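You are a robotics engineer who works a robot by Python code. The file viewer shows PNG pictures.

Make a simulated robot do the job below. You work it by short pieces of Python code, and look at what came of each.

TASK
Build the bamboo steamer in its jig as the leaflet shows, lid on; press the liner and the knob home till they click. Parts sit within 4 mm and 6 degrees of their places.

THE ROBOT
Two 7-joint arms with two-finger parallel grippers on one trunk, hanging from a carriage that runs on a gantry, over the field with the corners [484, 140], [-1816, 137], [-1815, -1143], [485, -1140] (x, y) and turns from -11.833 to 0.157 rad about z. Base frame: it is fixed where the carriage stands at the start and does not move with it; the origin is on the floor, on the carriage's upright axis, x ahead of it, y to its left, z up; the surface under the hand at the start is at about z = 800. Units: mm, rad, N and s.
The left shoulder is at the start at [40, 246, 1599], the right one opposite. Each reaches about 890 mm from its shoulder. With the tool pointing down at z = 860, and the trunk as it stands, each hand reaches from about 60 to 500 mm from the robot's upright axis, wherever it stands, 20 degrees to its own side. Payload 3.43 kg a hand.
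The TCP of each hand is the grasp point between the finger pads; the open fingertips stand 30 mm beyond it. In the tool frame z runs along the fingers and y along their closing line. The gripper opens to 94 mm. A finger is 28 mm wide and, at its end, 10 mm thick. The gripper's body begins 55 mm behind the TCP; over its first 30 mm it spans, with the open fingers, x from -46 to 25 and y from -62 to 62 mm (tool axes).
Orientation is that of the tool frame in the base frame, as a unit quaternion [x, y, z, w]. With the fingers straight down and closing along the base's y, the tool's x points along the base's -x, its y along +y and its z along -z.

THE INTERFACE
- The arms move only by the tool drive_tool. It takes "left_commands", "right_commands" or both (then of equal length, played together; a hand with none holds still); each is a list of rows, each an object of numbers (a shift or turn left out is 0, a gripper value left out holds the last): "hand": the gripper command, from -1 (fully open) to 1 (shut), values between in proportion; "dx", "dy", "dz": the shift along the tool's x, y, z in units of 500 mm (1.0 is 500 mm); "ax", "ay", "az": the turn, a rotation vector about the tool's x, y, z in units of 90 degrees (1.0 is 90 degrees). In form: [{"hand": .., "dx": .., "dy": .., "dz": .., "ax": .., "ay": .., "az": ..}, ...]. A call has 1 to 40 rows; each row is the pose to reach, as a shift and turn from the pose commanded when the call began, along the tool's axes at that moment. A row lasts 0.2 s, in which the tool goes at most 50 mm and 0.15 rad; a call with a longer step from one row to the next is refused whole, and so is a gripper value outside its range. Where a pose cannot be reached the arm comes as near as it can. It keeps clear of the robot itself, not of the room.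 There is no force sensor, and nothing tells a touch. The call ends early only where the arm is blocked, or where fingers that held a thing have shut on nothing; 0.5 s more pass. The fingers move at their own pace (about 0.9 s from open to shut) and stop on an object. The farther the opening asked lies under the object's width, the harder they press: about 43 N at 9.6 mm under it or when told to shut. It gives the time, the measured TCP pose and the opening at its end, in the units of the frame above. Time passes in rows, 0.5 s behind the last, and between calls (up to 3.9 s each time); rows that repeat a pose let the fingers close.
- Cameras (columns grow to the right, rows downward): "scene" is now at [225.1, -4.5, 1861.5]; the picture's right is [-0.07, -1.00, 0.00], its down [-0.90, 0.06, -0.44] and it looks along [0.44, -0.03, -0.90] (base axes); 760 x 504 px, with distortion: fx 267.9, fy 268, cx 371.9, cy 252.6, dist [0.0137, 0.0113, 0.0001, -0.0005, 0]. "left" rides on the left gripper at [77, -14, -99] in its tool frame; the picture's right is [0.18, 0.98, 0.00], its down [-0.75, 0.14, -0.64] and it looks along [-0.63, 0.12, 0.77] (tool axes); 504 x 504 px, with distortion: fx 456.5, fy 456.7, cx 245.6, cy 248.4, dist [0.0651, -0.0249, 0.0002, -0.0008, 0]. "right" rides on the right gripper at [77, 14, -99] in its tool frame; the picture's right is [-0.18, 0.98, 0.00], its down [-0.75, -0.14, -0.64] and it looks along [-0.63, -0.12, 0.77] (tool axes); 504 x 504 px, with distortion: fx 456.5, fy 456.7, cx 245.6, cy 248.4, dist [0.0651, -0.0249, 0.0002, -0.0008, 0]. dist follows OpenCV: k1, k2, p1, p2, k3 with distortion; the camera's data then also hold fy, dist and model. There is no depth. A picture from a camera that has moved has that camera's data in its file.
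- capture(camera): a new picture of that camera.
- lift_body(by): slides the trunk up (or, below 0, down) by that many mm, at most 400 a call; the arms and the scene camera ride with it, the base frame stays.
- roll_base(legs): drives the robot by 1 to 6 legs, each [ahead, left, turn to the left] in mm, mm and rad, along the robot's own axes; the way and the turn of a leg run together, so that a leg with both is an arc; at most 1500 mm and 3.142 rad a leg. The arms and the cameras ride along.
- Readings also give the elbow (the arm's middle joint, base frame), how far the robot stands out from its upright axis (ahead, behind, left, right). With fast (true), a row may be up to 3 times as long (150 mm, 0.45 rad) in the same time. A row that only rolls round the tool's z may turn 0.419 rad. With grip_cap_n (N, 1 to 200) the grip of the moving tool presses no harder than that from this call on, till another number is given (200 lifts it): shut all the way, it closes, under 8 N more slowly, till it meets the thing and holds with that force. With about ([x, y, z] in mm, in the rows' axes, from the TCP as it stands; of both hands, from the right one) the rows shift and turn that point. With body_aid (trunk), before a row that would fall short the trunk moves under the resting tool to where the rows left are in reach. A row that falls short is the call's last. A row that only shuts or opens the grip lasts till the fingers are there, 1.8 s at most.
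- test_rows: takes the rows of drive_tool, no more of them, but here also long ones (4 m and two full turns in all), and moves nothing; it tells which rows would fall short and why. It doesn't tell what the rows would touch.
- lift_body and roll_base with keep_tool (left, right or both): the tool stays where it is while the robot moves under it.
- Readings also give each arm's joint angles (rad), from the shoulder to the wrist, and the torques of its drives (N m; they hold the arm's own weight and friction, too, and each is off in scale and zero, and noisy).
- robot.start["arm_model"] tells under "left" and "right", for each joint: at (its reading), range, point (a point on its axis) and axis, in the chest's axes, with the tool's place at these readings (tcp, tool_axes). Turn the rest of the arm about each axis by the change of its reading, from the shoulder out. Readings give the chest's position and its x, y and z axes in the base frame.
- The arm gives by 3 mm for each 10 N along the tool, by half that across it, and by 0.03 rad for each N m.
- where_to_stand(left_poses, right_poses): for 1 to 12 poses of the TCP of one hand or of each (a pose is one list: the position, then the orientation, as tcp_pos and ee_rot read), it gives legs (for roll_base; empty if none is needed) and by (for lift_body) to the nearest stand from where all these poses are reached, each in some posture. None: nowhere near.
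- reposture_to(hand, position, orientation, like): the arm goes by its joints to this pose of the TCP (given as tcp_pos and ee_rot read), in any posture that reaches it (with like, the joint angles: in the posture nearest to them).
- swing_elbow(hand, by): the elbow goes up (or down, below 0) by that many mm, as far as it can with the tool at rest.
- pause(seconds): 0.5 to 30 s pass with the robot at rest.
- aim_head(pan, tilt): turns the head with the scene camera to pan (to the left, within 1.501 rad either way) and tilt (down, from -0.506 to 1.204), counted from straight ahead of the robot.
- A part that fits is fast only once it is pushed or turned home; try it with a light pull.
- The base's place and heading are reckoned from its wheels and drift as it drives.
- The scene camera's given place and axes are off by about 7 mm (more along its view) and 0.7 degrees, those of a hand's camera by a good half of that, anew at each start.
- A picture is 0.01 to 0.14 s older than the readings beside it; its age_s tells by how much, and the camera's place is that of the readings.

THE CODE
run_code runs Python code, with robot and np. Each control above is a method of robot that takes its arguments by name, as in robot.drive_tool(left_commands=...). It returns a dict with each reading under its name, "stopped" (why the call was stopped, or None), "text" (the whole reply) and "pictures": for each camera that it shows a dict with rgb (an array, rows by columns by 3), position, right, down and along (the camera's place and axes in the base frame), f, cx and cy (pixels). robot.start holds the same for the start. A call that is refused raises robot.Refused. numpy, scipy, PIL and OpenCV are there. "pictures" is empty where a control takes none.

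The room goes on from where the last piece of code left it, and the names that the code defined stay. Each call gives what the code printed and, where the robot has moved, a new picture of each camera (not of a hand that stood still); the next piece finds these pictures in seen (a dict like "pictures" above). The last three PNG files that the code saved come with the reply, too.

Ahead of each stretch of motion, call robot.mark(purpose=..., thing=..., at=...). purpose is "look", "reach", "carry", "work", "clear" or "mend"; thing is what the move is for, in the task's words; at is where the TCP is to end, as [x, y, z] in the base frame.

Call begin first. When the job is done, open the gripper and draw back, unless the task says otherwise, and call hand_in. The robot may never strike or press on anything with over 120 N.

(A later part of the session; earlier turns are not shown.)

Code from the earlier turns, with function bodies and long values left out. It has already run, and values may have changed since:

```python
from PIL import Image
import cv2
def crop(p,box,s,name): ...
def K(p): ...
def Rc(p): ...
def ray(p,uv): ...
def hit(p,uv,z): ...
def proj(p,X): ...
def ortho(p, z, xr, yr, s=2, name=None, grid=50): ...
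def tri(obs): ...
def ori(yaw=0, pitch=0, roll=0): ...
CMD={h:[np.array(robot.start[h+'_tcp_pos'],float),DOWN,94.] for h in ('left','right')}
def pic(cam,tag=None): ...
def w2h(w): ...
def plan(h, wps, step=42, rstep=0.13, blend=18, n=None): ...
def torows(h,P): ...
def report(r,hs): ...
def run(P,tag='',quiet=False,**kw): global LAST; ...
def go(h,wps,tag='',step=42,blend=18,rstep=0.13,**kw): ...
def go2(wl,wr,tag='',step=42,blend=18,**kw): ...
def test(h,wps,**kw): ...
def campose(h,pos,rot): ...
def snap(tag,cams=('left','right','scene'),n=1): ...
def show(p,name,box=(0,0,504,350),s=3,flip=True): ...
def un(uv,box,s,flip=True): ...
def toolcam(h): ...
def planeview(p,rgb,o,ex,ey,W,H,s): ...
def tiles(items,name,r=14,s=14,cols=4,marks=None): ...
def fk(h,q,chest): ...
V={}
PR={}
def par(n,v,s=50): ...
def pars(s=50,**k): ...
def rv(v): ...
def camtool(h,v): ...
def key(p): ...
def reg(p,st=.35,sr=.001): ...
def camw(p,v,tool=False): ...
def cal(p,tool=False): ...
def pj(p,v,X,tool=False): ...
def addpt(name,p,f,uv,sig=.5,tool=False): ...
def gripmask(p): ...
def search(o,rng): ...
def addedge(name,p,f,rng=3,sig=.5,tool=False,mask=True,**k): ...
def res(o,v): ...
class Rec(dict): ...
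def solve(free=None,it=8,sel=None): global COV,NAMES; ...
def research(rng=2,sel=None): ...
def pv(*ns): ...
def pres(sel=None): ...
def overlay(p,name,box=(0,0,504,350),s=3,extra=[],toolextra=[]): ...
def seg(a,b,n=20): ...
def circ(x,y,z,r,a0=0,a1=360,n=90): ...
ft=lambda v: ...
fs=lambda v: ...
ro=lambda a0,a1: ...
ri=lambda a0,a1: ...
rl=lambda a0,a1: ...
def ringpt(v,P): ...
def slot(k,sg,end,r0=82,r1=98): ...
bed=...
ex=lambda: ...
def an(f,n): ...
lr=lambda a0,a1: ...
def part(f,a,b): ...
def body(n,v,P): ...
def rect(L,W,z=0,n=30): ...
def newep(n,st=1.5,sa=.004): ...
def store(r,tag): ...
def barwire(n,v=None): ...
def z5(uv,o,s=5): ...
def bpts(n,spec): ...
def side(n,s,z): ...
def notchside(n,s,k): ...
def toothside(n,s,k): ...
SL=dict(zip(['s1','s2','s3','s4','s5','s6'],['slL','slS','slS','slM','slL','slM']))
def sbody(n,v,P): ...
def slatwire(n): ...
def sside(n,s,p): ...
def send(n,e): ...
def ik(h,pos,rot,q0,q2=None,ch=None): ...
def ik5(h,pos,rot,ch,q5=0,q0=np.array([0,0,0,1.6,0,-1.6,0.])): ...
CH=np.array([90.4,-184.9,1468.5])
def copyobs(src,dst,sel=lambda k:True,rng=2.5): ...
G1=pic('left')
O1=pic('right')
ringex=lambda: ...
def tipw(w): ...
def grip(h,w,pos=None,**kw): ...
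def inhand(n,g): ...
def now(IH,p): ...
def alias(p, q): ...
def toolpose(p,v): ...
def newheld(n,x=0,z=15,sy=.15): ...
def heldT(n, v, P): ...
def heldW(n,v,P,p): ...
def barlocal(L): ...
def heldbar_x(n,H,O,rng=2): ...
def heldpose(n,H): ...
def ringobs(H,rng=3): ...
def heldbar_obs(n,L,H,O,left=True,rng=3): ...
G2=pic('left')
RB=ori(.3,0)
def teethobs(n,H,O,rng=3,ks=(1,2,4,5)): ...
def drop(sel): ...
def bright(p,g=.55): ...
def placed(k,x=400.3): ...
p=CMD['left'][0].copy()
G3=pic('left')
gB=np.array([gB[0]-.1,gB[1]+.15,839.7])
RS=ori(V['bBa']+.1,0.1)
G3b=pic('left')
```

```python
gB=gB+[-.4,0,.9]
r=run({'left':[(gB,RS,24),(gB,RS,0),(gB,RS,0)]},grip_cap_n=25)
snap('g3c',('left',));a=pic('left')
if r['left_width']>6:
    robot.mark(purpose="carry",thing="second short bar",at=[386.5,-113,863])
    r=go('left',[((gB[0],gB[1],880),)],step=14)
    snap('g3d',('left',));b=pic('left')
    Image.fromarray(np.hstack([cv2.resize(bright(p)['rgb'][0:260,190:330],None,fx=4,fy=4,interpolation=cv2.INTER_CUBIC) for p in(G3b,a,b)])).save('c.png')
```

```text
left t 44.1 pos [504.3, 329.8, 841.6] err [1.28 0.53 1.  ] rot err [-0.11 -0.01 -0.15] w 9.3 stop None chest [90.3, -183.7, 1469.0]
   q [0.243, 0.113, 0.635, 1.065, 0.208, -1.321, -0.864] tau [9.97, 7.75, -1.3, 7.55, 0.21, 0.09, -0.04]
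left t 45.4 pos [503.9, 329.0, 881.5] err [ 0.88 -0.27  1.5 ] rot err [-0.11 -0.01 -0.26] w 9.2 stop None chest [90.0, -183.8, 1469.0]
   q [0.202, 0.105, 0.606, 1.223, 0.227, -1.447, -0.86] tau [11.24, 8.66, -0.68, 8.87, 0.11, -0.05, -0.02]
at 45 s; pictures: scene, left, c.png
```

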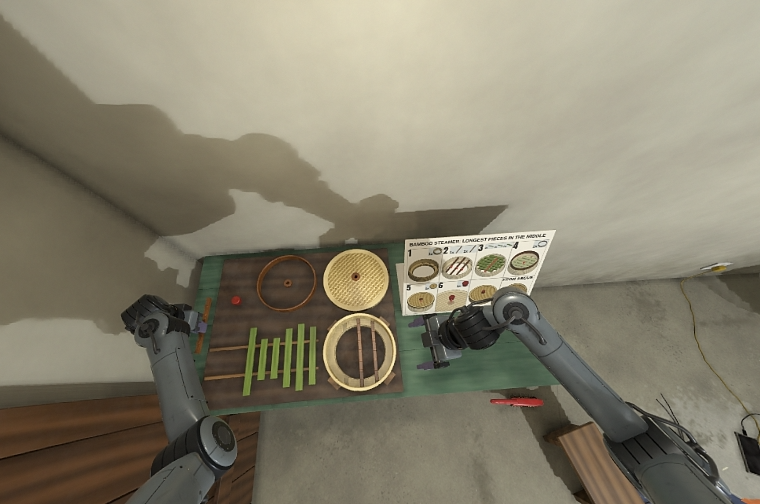

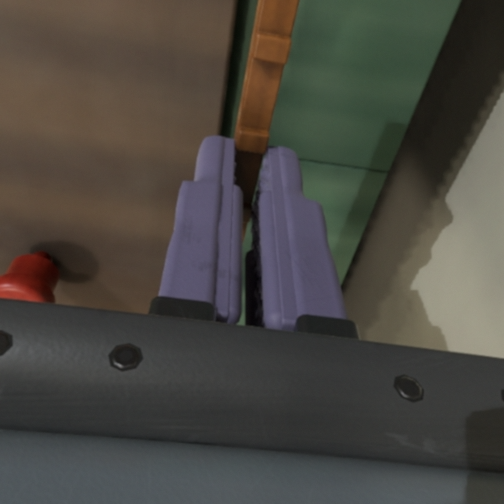

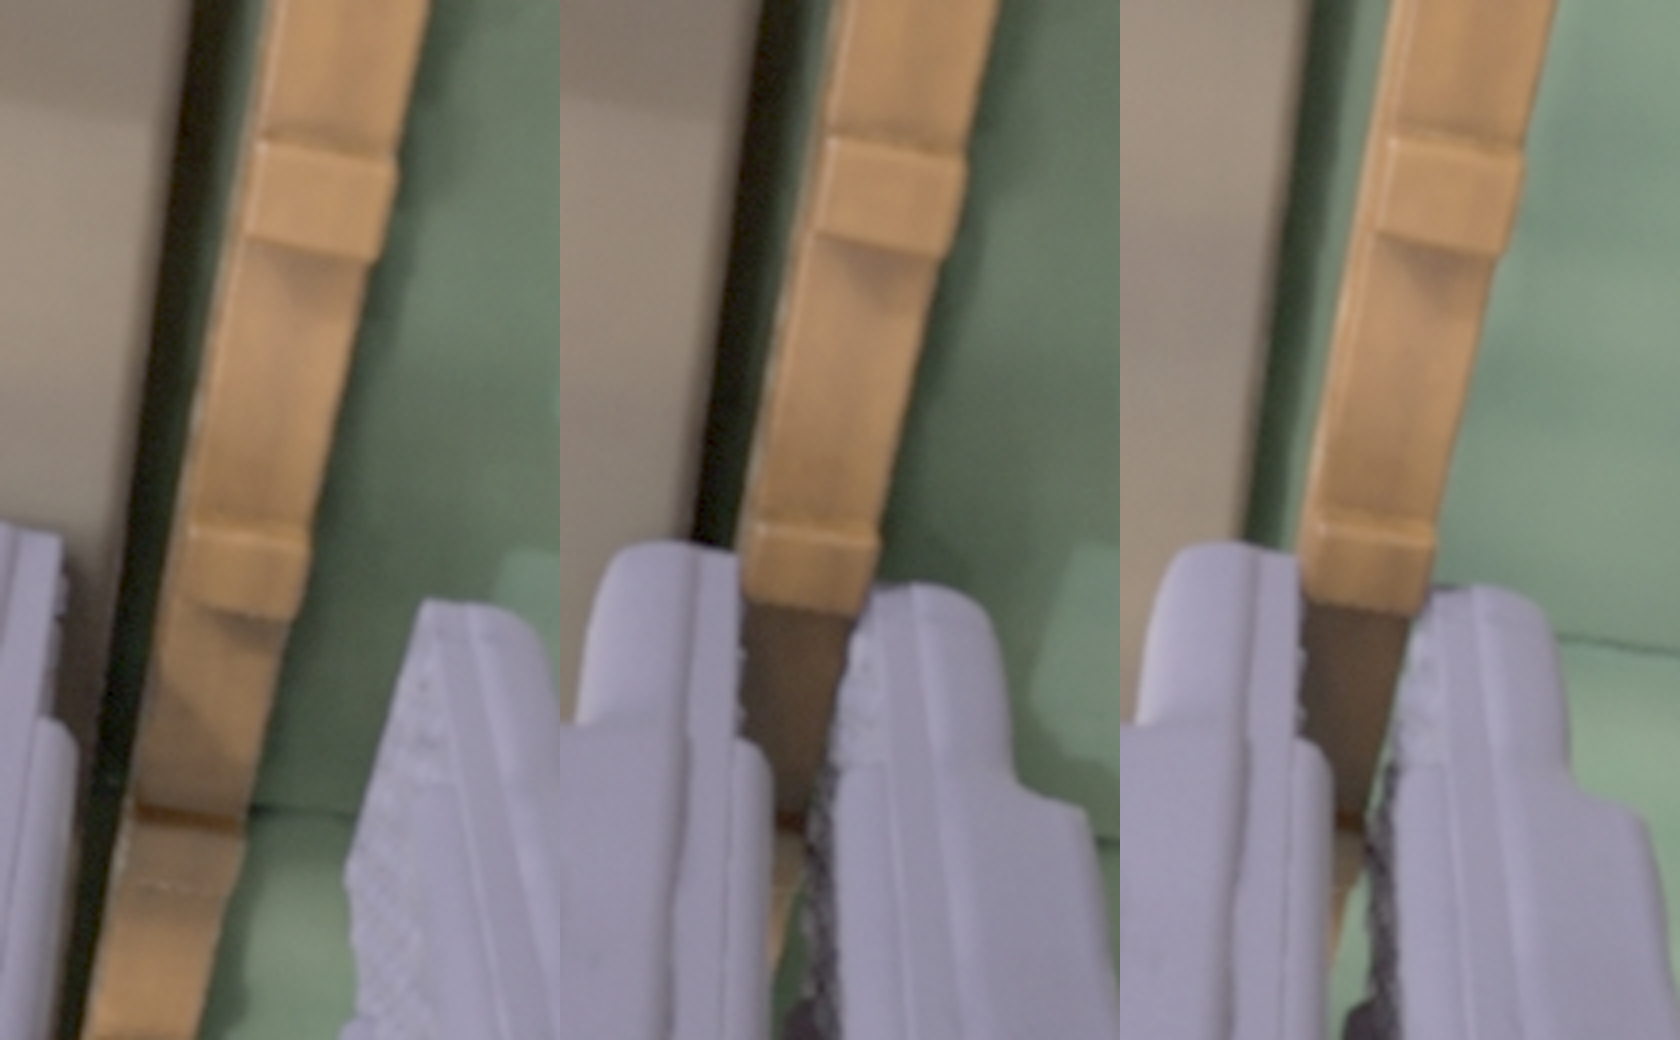

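```python
xb=400.4-13.5+.2;yb=V['cy']+45-.3
r=go('left',[((490,290,905),),((xb,20,930),RB),((xb,yb-13,930),),((xb,yb-11,892),),((xb,yb,882),),((xb,yb,875),)],blend=9,step=36)
snap('h3',('left','right'));H=pic('left');O=pic('right');alias(O,O1);reg(H)
newheld('hB',-13.5,27.2,.25);PR['hB_w']=(0,.005)
overlay(bright(O),'a.png',extra=[heldW('hB',V,barlocal(V['bAl']),H)],box=(100,80,380,230),s=5)
overlay(bright(H),'b.png',toolextra=[heldT('hB',V,barlocal(V['bAl']))],extra=ringex()+[placed(0)])
```

```text
left t 49.3 pos [387.1, -113.2, 874.1] err [ 0.   -0.02 -0.9 ] rot err [ 0.11  0.   -0.19] w 9.2 stop None chest [90.0, -183.8, 1469.0]
   q [-0.19, 0.08, -0.653, 1.676, 0.524, -1.463, 0.141] tau [3.47, -3.18, -1.67, 8.32, 0.1, -0.02, 0.03]
at 49 s; pictures: scene, left, a.png, b.png
```

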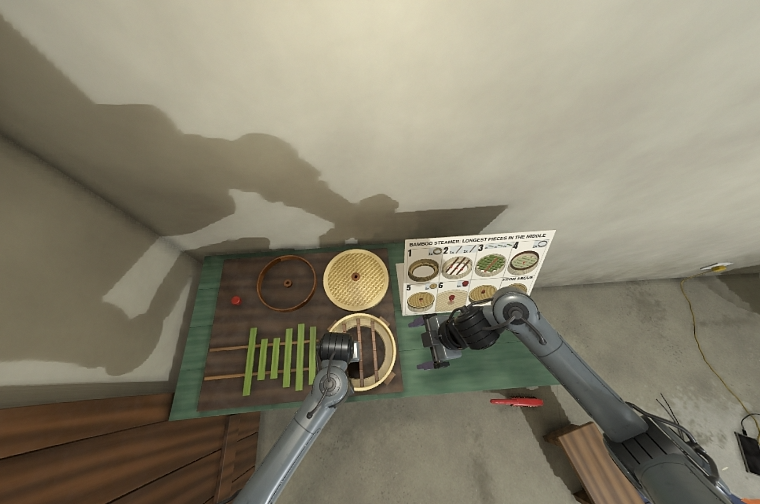

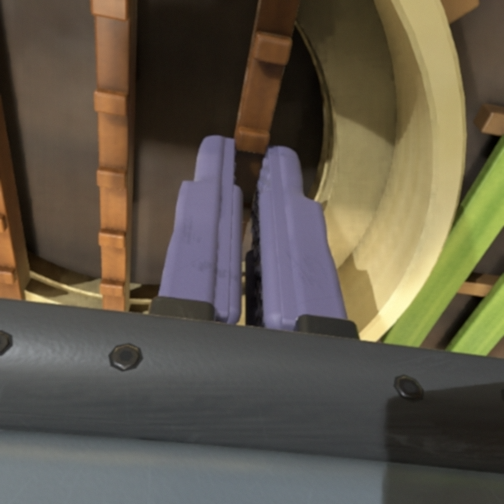

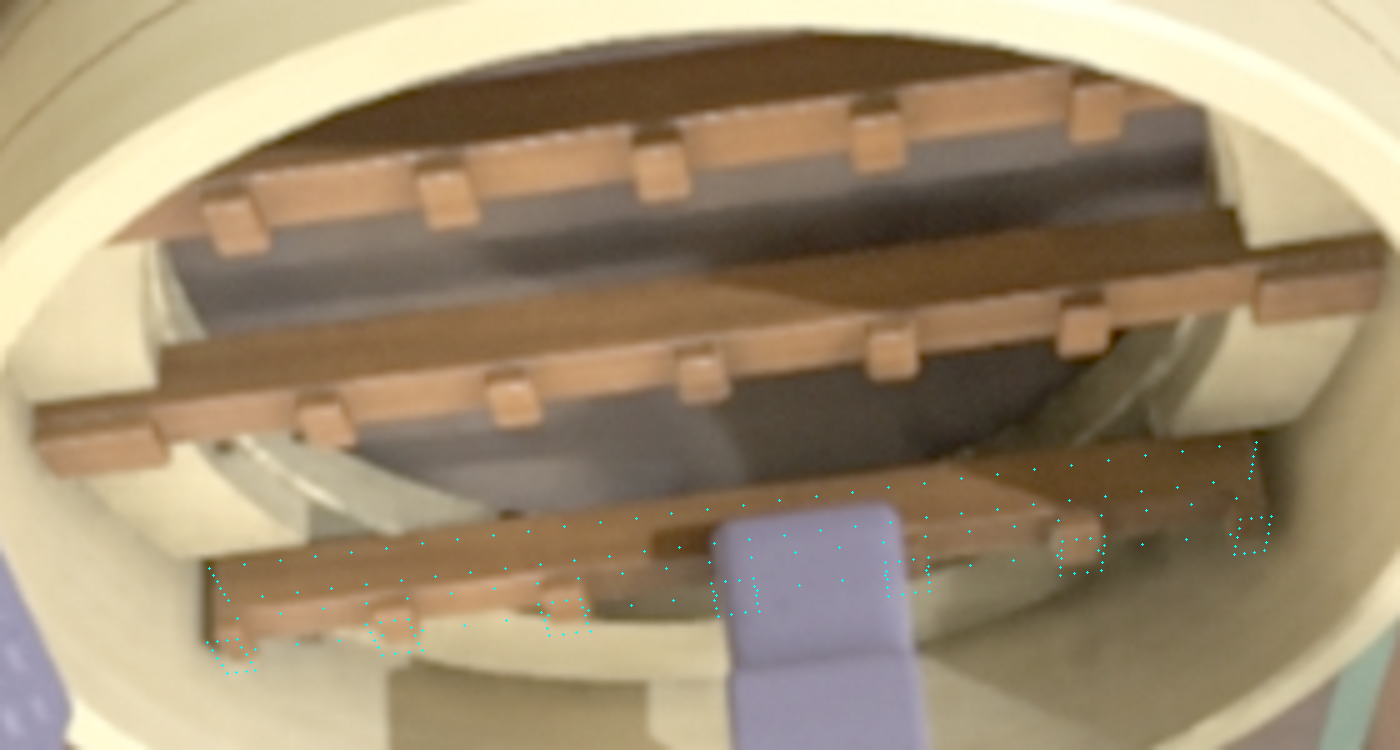

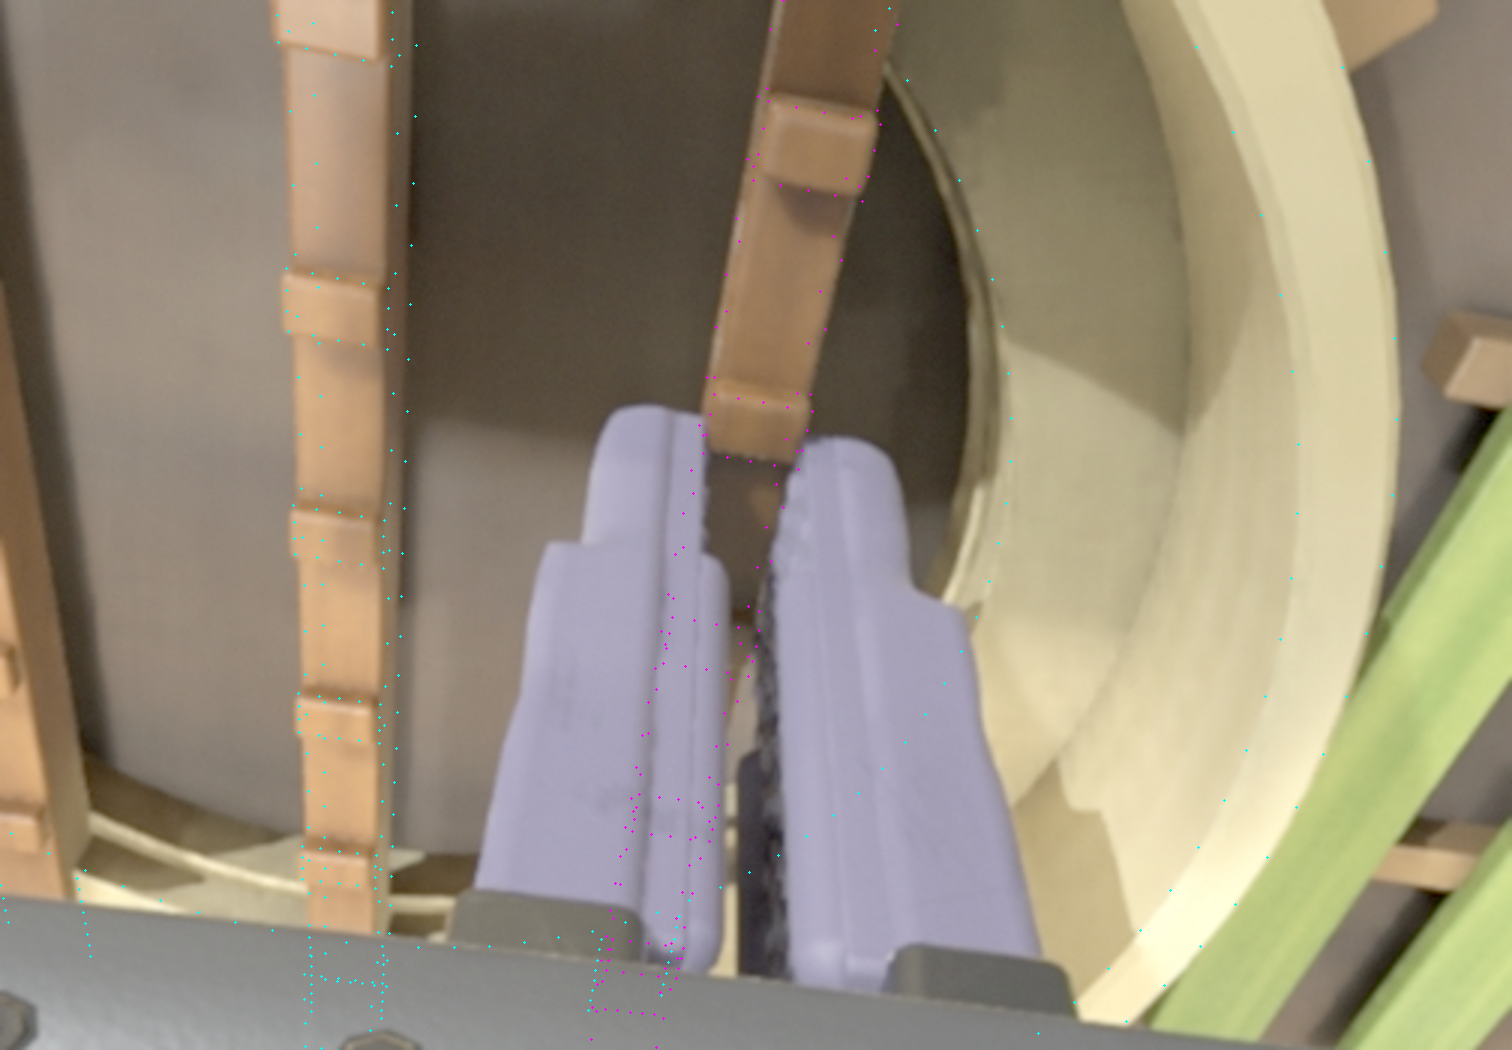

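```python
def fingerwire(w):
    y=-(w/2+9.3);return np.vstack([seg((-13.6,y,29),(13.6,y,29),10),seg((-13.6,y,29),(-13.6,y,3),10),seg((13.6,y,29),(13.6,y,3),10),seg((-13.6,y-4.5,2.5),(13.6,y-4.5,2.5),10)])
ims=[]
for tg in('h1c','h1d','h3'):
    h_,o_=pic('left',tg),pic('right',tg);X=now(fingerwire(h_['width']),h_);u=pj(o_,V,X).mean(0).astype(int)
    overlay(bright(o_),'/tmp/x.png',box=(u[0]-40,u[1]-35,u[0]+40,u[1]+30),s=7,extra=[X]);ims.append(np.array(Image.open('/tmp/x.png')))
    print(tg,h_['cmd'][0],fk('left',h_['q'],CH)[0]-h_['cmd'][0])
Image.fromarray(np.hstack(ims)).save('c.png')
print(V['hB_z'],heldW('hB',V,[(0,0,0)],H),V['bh'],V['bw'],V['tup'])
```

```text
h1c [ 401.44 -157.94  861.5 ] [ 0.22  0.37 -0.1 ]
h1d [ 401.14 -158.39  850.  ] [-0.56  0.84  0.34]
h3 [ 387.1  -113.18  875.  ] [-0.11  0.24 -0.37]
27.2 [[ 400.54 -113.11  847.77]] 14.01203804190015 10.250673973596696 1.4185634564974563
at 49 s; pictures: x.png, c.png
```

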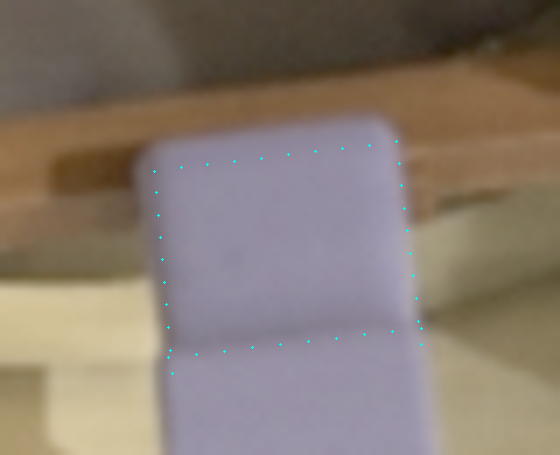

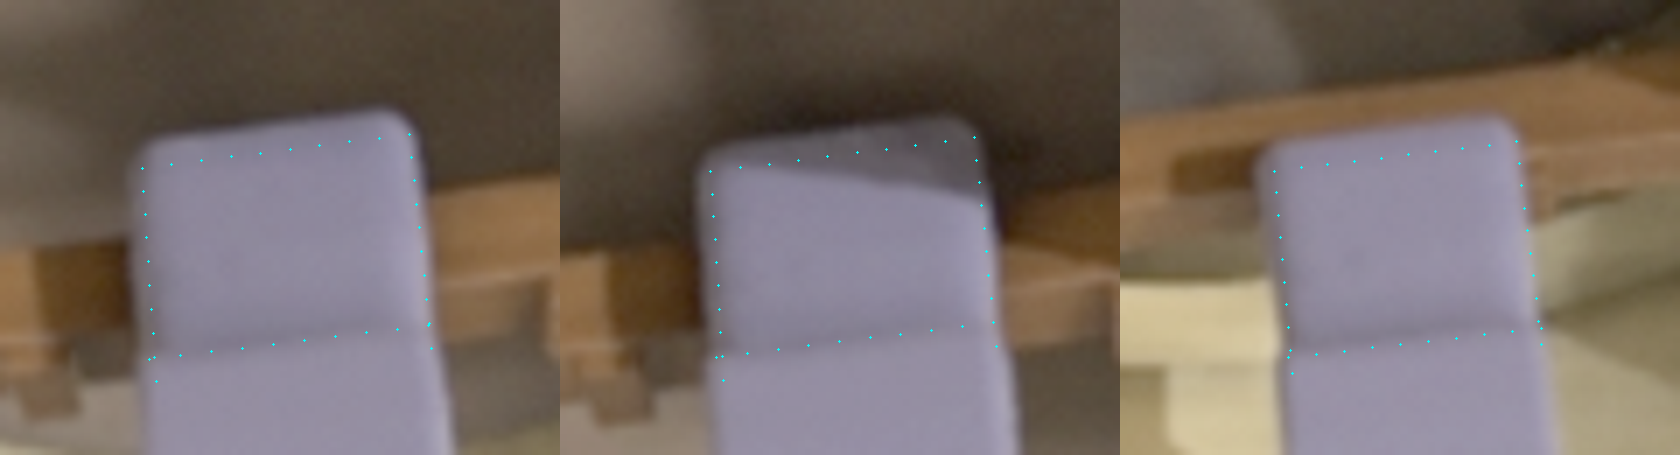

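```python
t=CMD['left'][0].copy()
r=run({'left':[(np.array([t[0]-.4,t[1]-.2,z]),RB,0) for z in(873.5,870.5,867.5,865.8)]})
snap('h3d',('left','right'));H=pic('left');O=pic('right');alias(O,O1);reg(H,.7)
overlay(bright(O),'a.png',extra=[placed(0),placed(-1),placed(1)],box=(100,80,380,230),s=5)
overlay(bright(H),'b.png',extra=[placed(0),placed(1)])
```

```text
left t 50.4 pos [387.3, -112.8, 867.8] err [0.6  0.58 2.  ] rot err [ 0.11 -0.11 -0.19] w 9.2 stop None chest [90.1, -183.7, 1469.4]
   q [-0.195, 0.051, -0.641, 1.641, 0.593, -1.429, 0.054] tau [3.16, -3.29, -1.35, 8.45, 0.06, -0.08, 0.0]
at 50 s; pictures: scene, left, a.png, b.png
```

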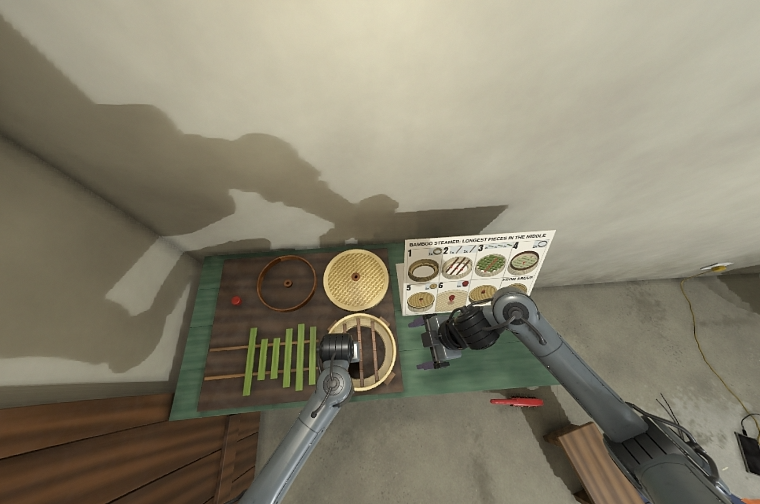

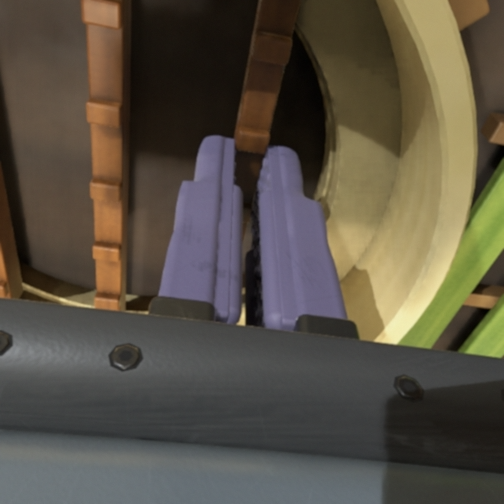

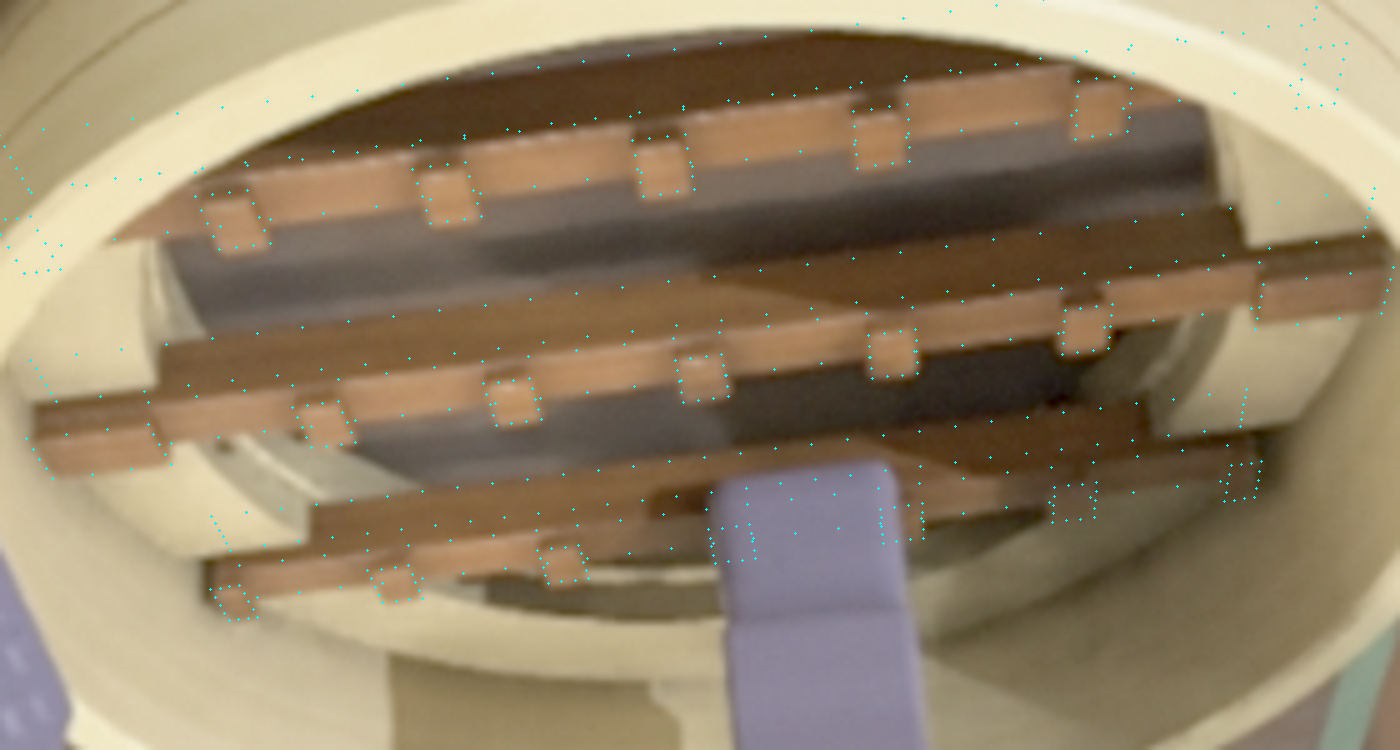

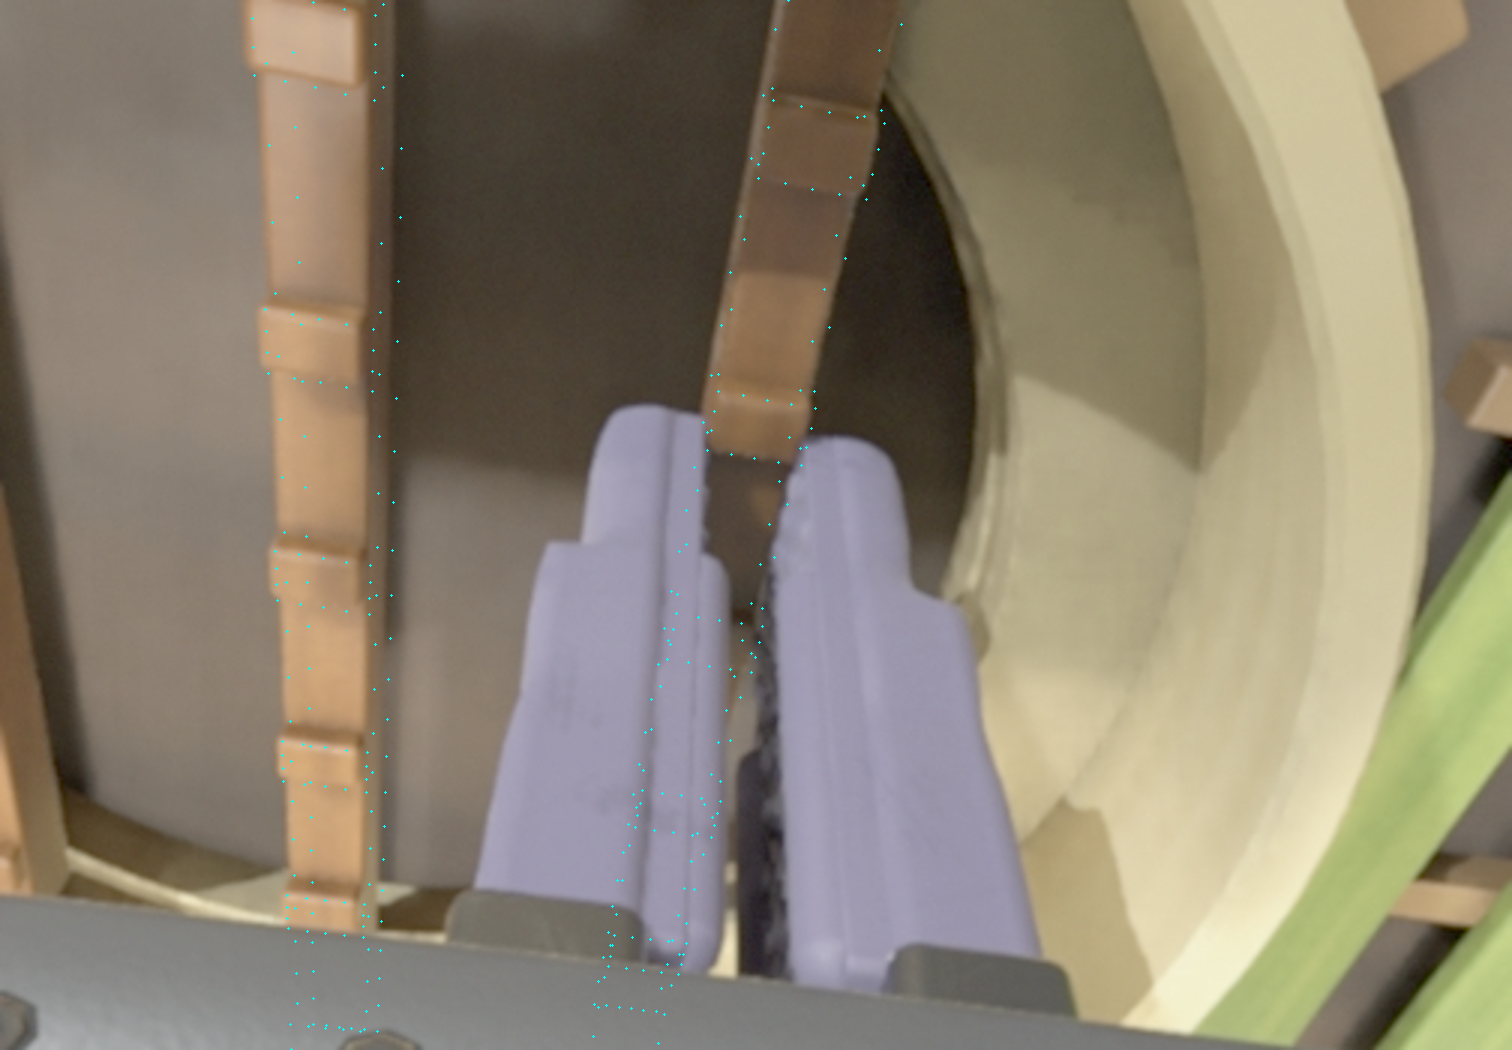

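```python
robot.mark(purpose="clear",thing="second short bar",at=[387,-113,915])
p=CMD['left'][0].copy()
r=run({'left':[(p+[0,0,-.3],RB,24)]},quiet=True)
pv(*[n+c for n in SL for c in 'xy'],'slz','slL','slM','slS')
V['s5y']=27.5;PR['s5y']=(27.5,1);V['s5x']=402.3;PR['s5x']=(402.3,.5)
robot.mark(purpose="reach",thing="long slat",at=[402.3,27.5,852])
g=np.array([402.3,27.5,852.]);RG=ori(.15,.1)
r=go('left',[((p[0],p[1],922),RG,28),((g[0],g[1],915),),((g[0],g[1],868),)],blend=12)
snap('g4',('left','right'));G=pic('left');O=pic('right');alias(O,O1)
overlay(G,'a.png',extra=[slatwire(n) for n in SL],toolextra=[tipw(G['width'])])
overlay(O,'b.png',extra=[placed(0),placed(-1),placed(1)]+[slatwire(n) for n in SL],box=(100,80,380,320),s=5)
```

```text
s1x=401.87±0.42  s1y=179.91±0.21  s2x=401.79±0.39  s2y=141.92±0.22  s3x=401.85±0.41  s3y=103.88±0.26  s4x=402.23±2.70  s4y=66.02±0.36  s5x=402.80±5.00  s5y=29.00±5.00  s6x=403.04±2.69  s6y=-10.69±0.86  slz=823.16±0.64  slL=192.49±0.66  slM=168.04±5.31  slS=117.21±0.52
left t 53.0 pos [403.7, 29.7, 867.9] err [ 1.4  2.2 -0.1] rot err [ 0.11 -0.01 -0.26] w 28.3 stop None chest [90.1, -183.7, 1469.4]
   q [-0.312, -0.014, -0.166, 1.747, 0.468, -1.424, -0.312] tau [2.6, -0.36, -1.21, 8.84, 0.1, 0.07, 0.05]
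at 53 s; pictures: scene, left, a.png, b.png
```

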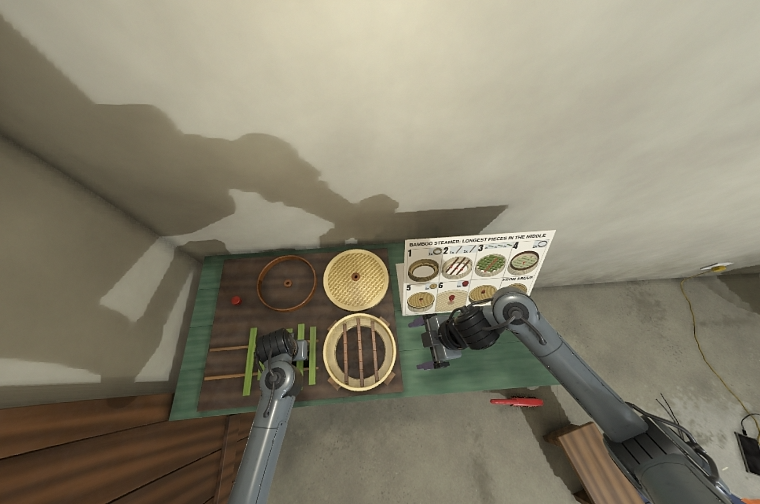

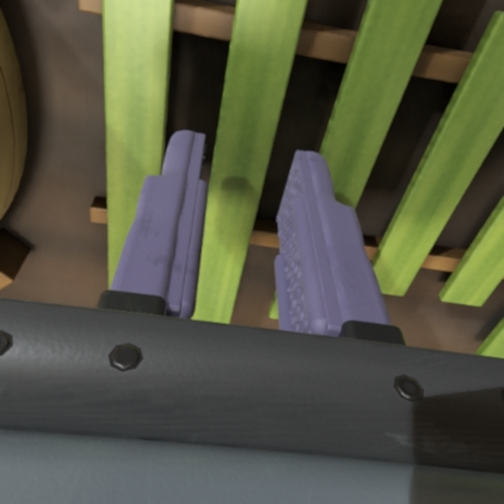

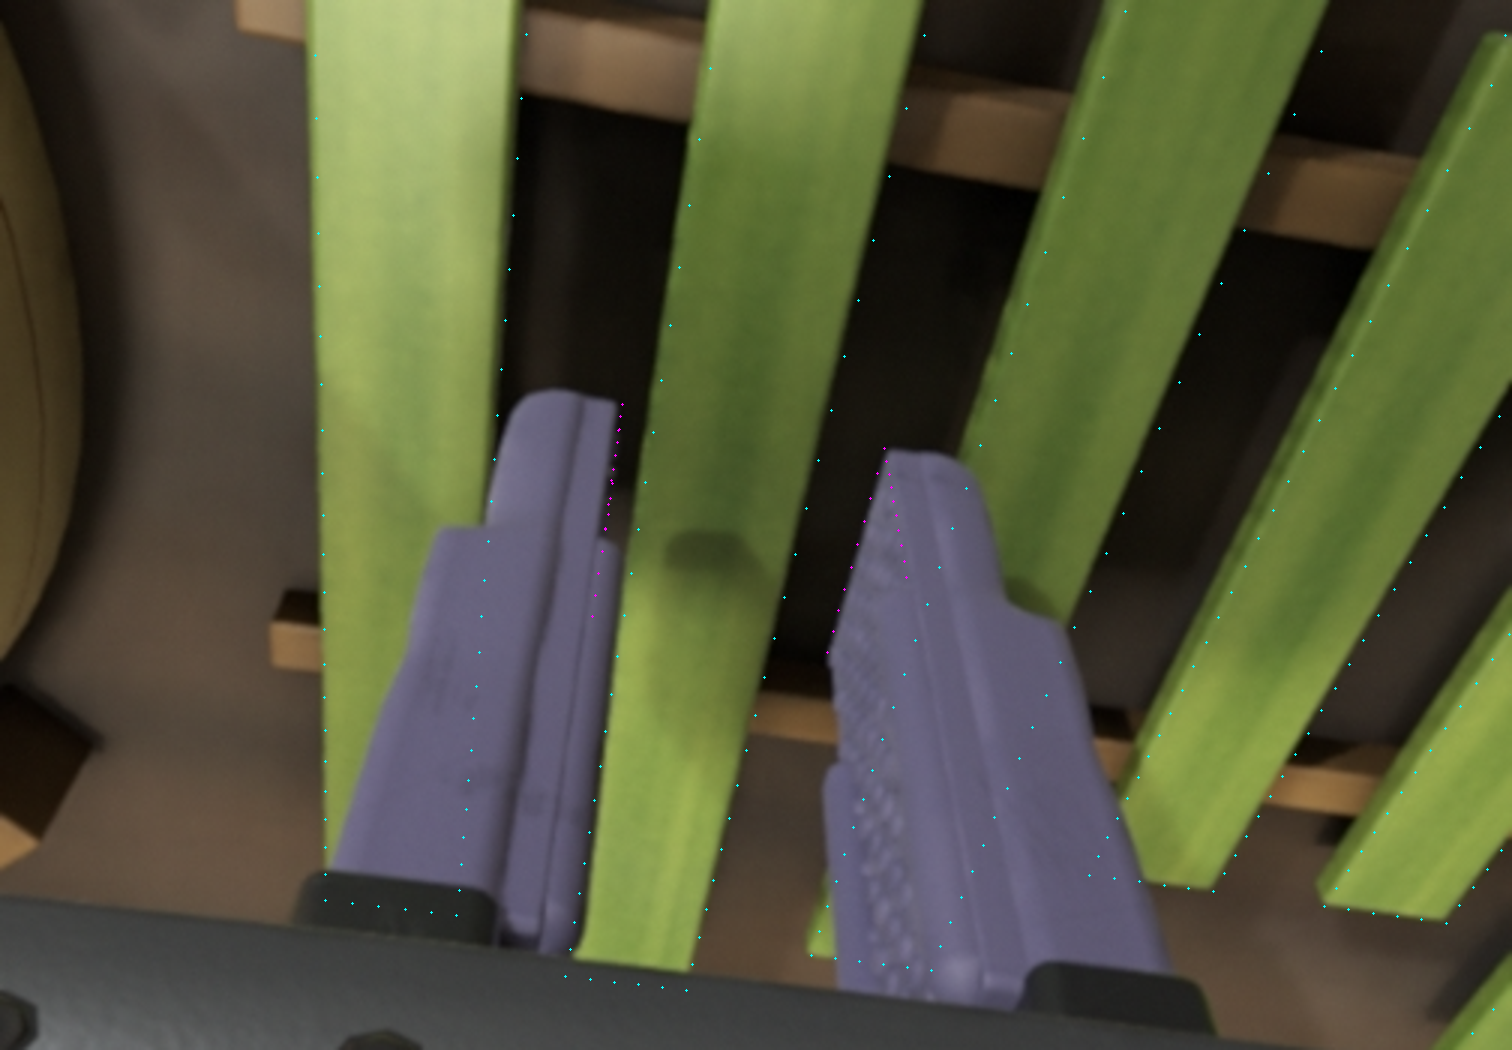

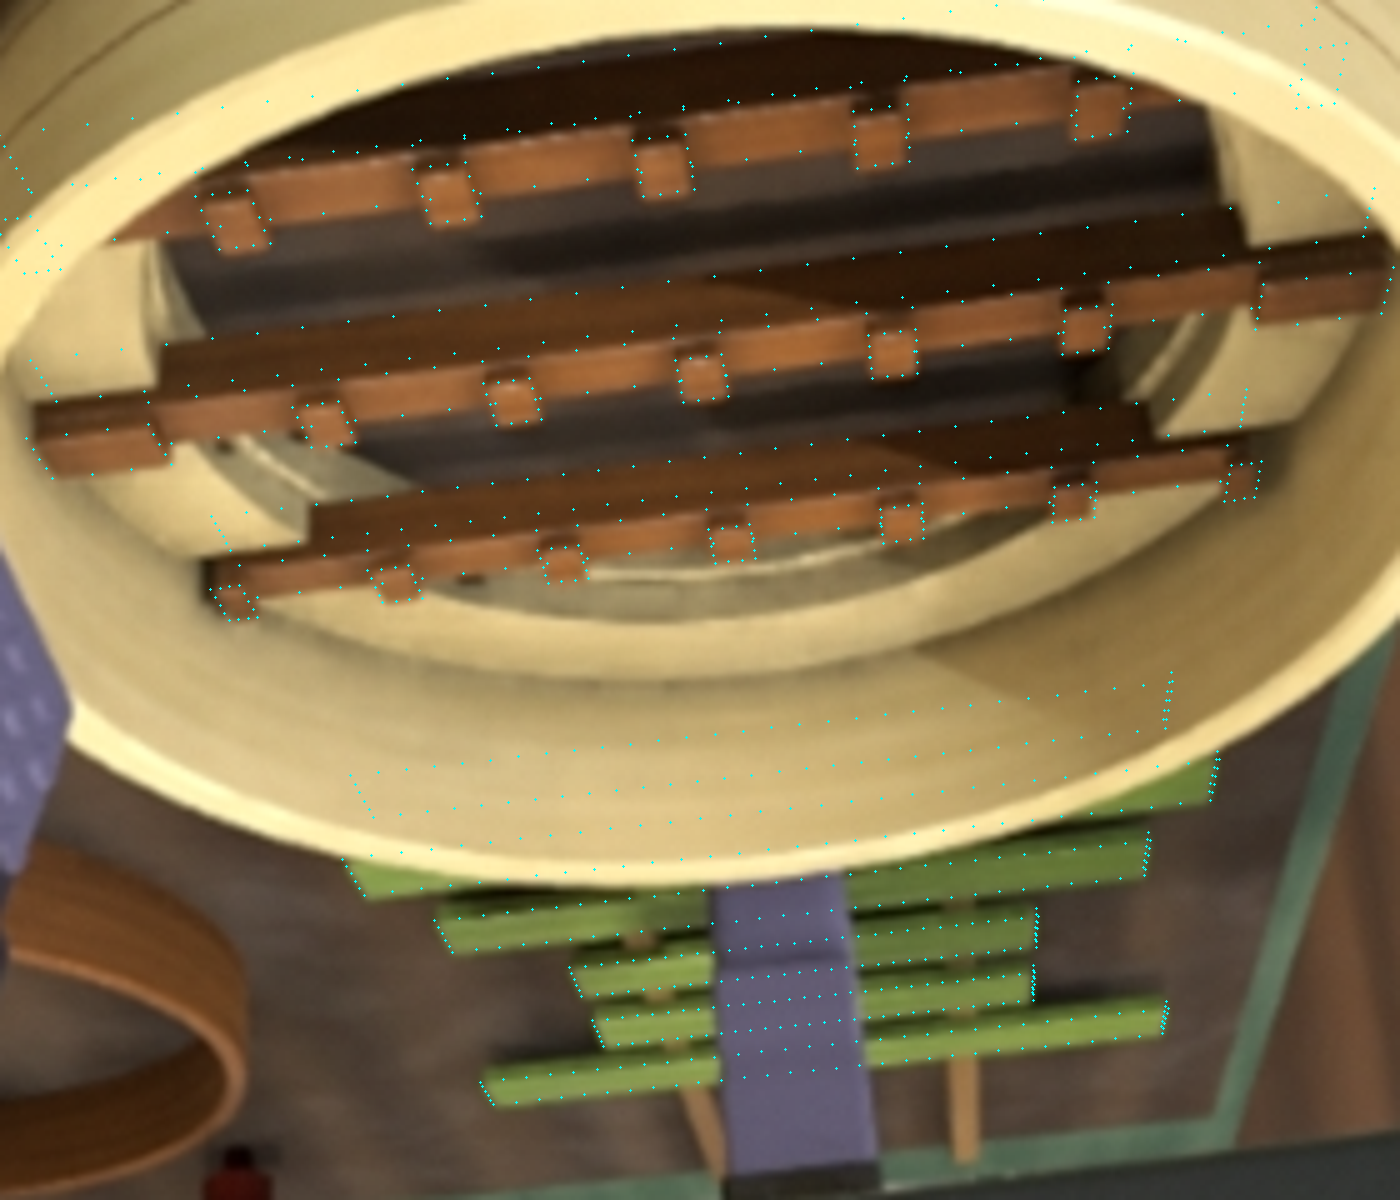

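```python
par('s0y',179.9,1);par('sdy',38,.1);par('sa',0.03,.1)
def sbody(n,v,P):
    P=np.array(P,float).reshape(-1,3);a=np.radians(v['sa']);c,s=np.cos(a),np.sin(a);y=v['s0y']-(int(n[1])-1)*v['sdy']
    return np.c_[v['bAx']-s*(y-225)+c*P[:,0]-s*P[:,1],y+s*P[:,0]+c*P[:,1],v['slz']+P[:,2]]
V['slt']=4.5
for n in '23456':
    for s in(-1,1):addedge('s%s_s%d'%(n,s),G,sside('s'+n,s,G),4,neff=4)
for n in '23':addedge('s%s_e1'%n,G,send('s'+n,1),3,neff=2)
for n in '14':
    addedge('s%s_b'%n,O1,sside('s'+n,-1,O1),2,neff=3);addedge('s%s_t'%n,O1,sside('s'+n,1,O1),2,neff=3)
for n in '1234':
    for e in(-1,1):addedge('s%s_oe%d'%(n,e),O,(lambda n,e:lambda v:sbody(n,v,seg((e*v[SL[n]]/2,-7,0),(e*v[SL[n]]/2,4,0),4)))('s'+n,e),2,neff=1)
solve();research(2,lambda k:'_g4_' in k or 'right_g1_s' in k and '_sl' not in k);solve()
pres(lambda k:'_g4_' in k or 'right_g1_s' in k);pv('bAx','s0y','sdy','sa','slz','slt','slw','slL','slM','slS','bAz','zb',*[key(G)+str(i) for i in range(6)],'cx','cy')
```

```text
right_g1_sl0-1 n8 -0.13/0.17; right_g1_sl1-1 n8 -0.04/0.04; right_g1_sl01 n8 0.01/0.07; right_g1_sl11 n8 -0.17/0.17; left_g4_s2_s-1 n19 0.04/0.09; left_g4_s2_s1 n5 -0.02/0.02; left_g4_s3_s-1 n33 0.02/0.07; left_g4_s3_s1 n29 0.14/0.14; left_g4_s4_s-1 n11 -0.18/0.18; left_g4_s4_s1 n16 0.07/0.12; left_g4_s5_s-1 n13 -0.62/0.62; left_g4_s5_s1 n30 -0.03/0.12; left_g4_s6_s-1 n25 0.23/0.23; left_g4_s6_s1 n1 0.20/0.20; left_g4_s2_e1 n8 0.21/0.21; left_g4_s3_e1 n2 -0.00/0.03; right_g1_s1_b n35 -1.49/1.49; right_g1_s1_t n40 0.32/0.32; right_g1_s4_b n23 0.68/1.17; right_g1_s4_t n40 0.49/0.49; right_g4_s1_oe-1 n4 -0.00/0.02; right_g4_s1_oe1 n4 0.30/0.30; right_g4_s2_oe-1 n4 -0.19/0.19; right_g4_s2_oe1 n4 0.11/0.11; right_g4_s3_oe-1 n4 0.03/0.04; right_g4_s3_oe1 n4 0.05/0.06; right_g4_s4_oe-1 n4 -0.06/0.06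; right_g4_s4_oe1 n4 -0.17/0.17
bAx=401.95±0.29  s0y=179.72±0.18  sdy=38.05±0.04  sa=0.06±0.04  slz=823.42±0.49  slt=4.10±0.21  slw=19.89±0.08  slL=191.66±0.40  slM=167.70±0.43  slS=116.40±0.23  bAz=834.06±0.50  zb=808.83±0.56  left_g4_0=0.26±0.24  left_g4_1=0.76±0.19  left_g4_2=0.20±0.21  left_g4_3=0.01±0.05  left_g4_4=-0.00±0.05  left_g4_5=-0.07±0.05  cx=399.93±0.28  cy=-157.92±0.19
at 53 s; pictures: none, as the robot has not moved
```

```python
RSL=ori(-90+.22,0)
XB=400.45
def take(g):
    P=plan('left',[(g,RG,28)],step=10)+[(g,RG,0),(g,RG,0)]
    r=run({'left':P},quiet=True);print('width',r['left_width']);assert 17<r['left_width']<21
def carry_slat(off,name,dx=0,dy=-.5,zs=872.5,wopen=0):
    g=CMD['left'][0].copy();t=np.array([XB+off+dx,V['cy']+dy,zs]);xin=t[0]-np.sign(off)*min(abs(off),12)
    robot.mark(purpose="carry",thing=name,at=[round(t[0],1),round(t[1],1),869.3])
    return go('left',[((g[0],g[1],880),),((g[0],g[1]-5,918),ori(-8)),((xin,t[1],921),RSL),((xin,t[1],893),),((t[0],t[1],882),),(t,)],blend=8,rstep=.14,step=40)
g=np.array([401.75,26.8,852.]);take(g)
snap('g4c',('left',));Gc=pic('left')
r=carry_slat(14,'long slat')
snap('h4',('left','right'));H=pic('left');O=pic('right');alias(O,O1);reg(H,.5)
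newheld('h5',0,28.8,.2)
def slatlocal(L):return np.vstack([rect(L,19.9),rect(L,19.9,-4.1)])
allb=lambda:[placed(k,XB) for k in(-1,0,1)]
overlay(bright(O),'a.png',extra=[heldW('h5',V,slatlocal(V['slL']),H)],box=(100,60,380,230),s=5)
overlay(bright(H),'b.png',toolextra=[heldT('h5',V,slatlocal(V['slL']))],extra=ringex()+allb())
```

```text
width 19.1
left t 58.3 pos [414.3, -157.2, 872.2] err [-0.15  1.22 -0.3 ] rot err [-0.41 -0.08 -0.06] w 19.1 stop None chest [90.0, -183.8, 1469.4]
   q [-0.066, 0.056, -0.641, 1.56, -0.086, -1.47, -0.84] tau [6.09, -4.33, -0.7, 8.87, 0.15, 0.06, 0.03]
at 58 s; pictures: scene, left, a.png, b.png
```

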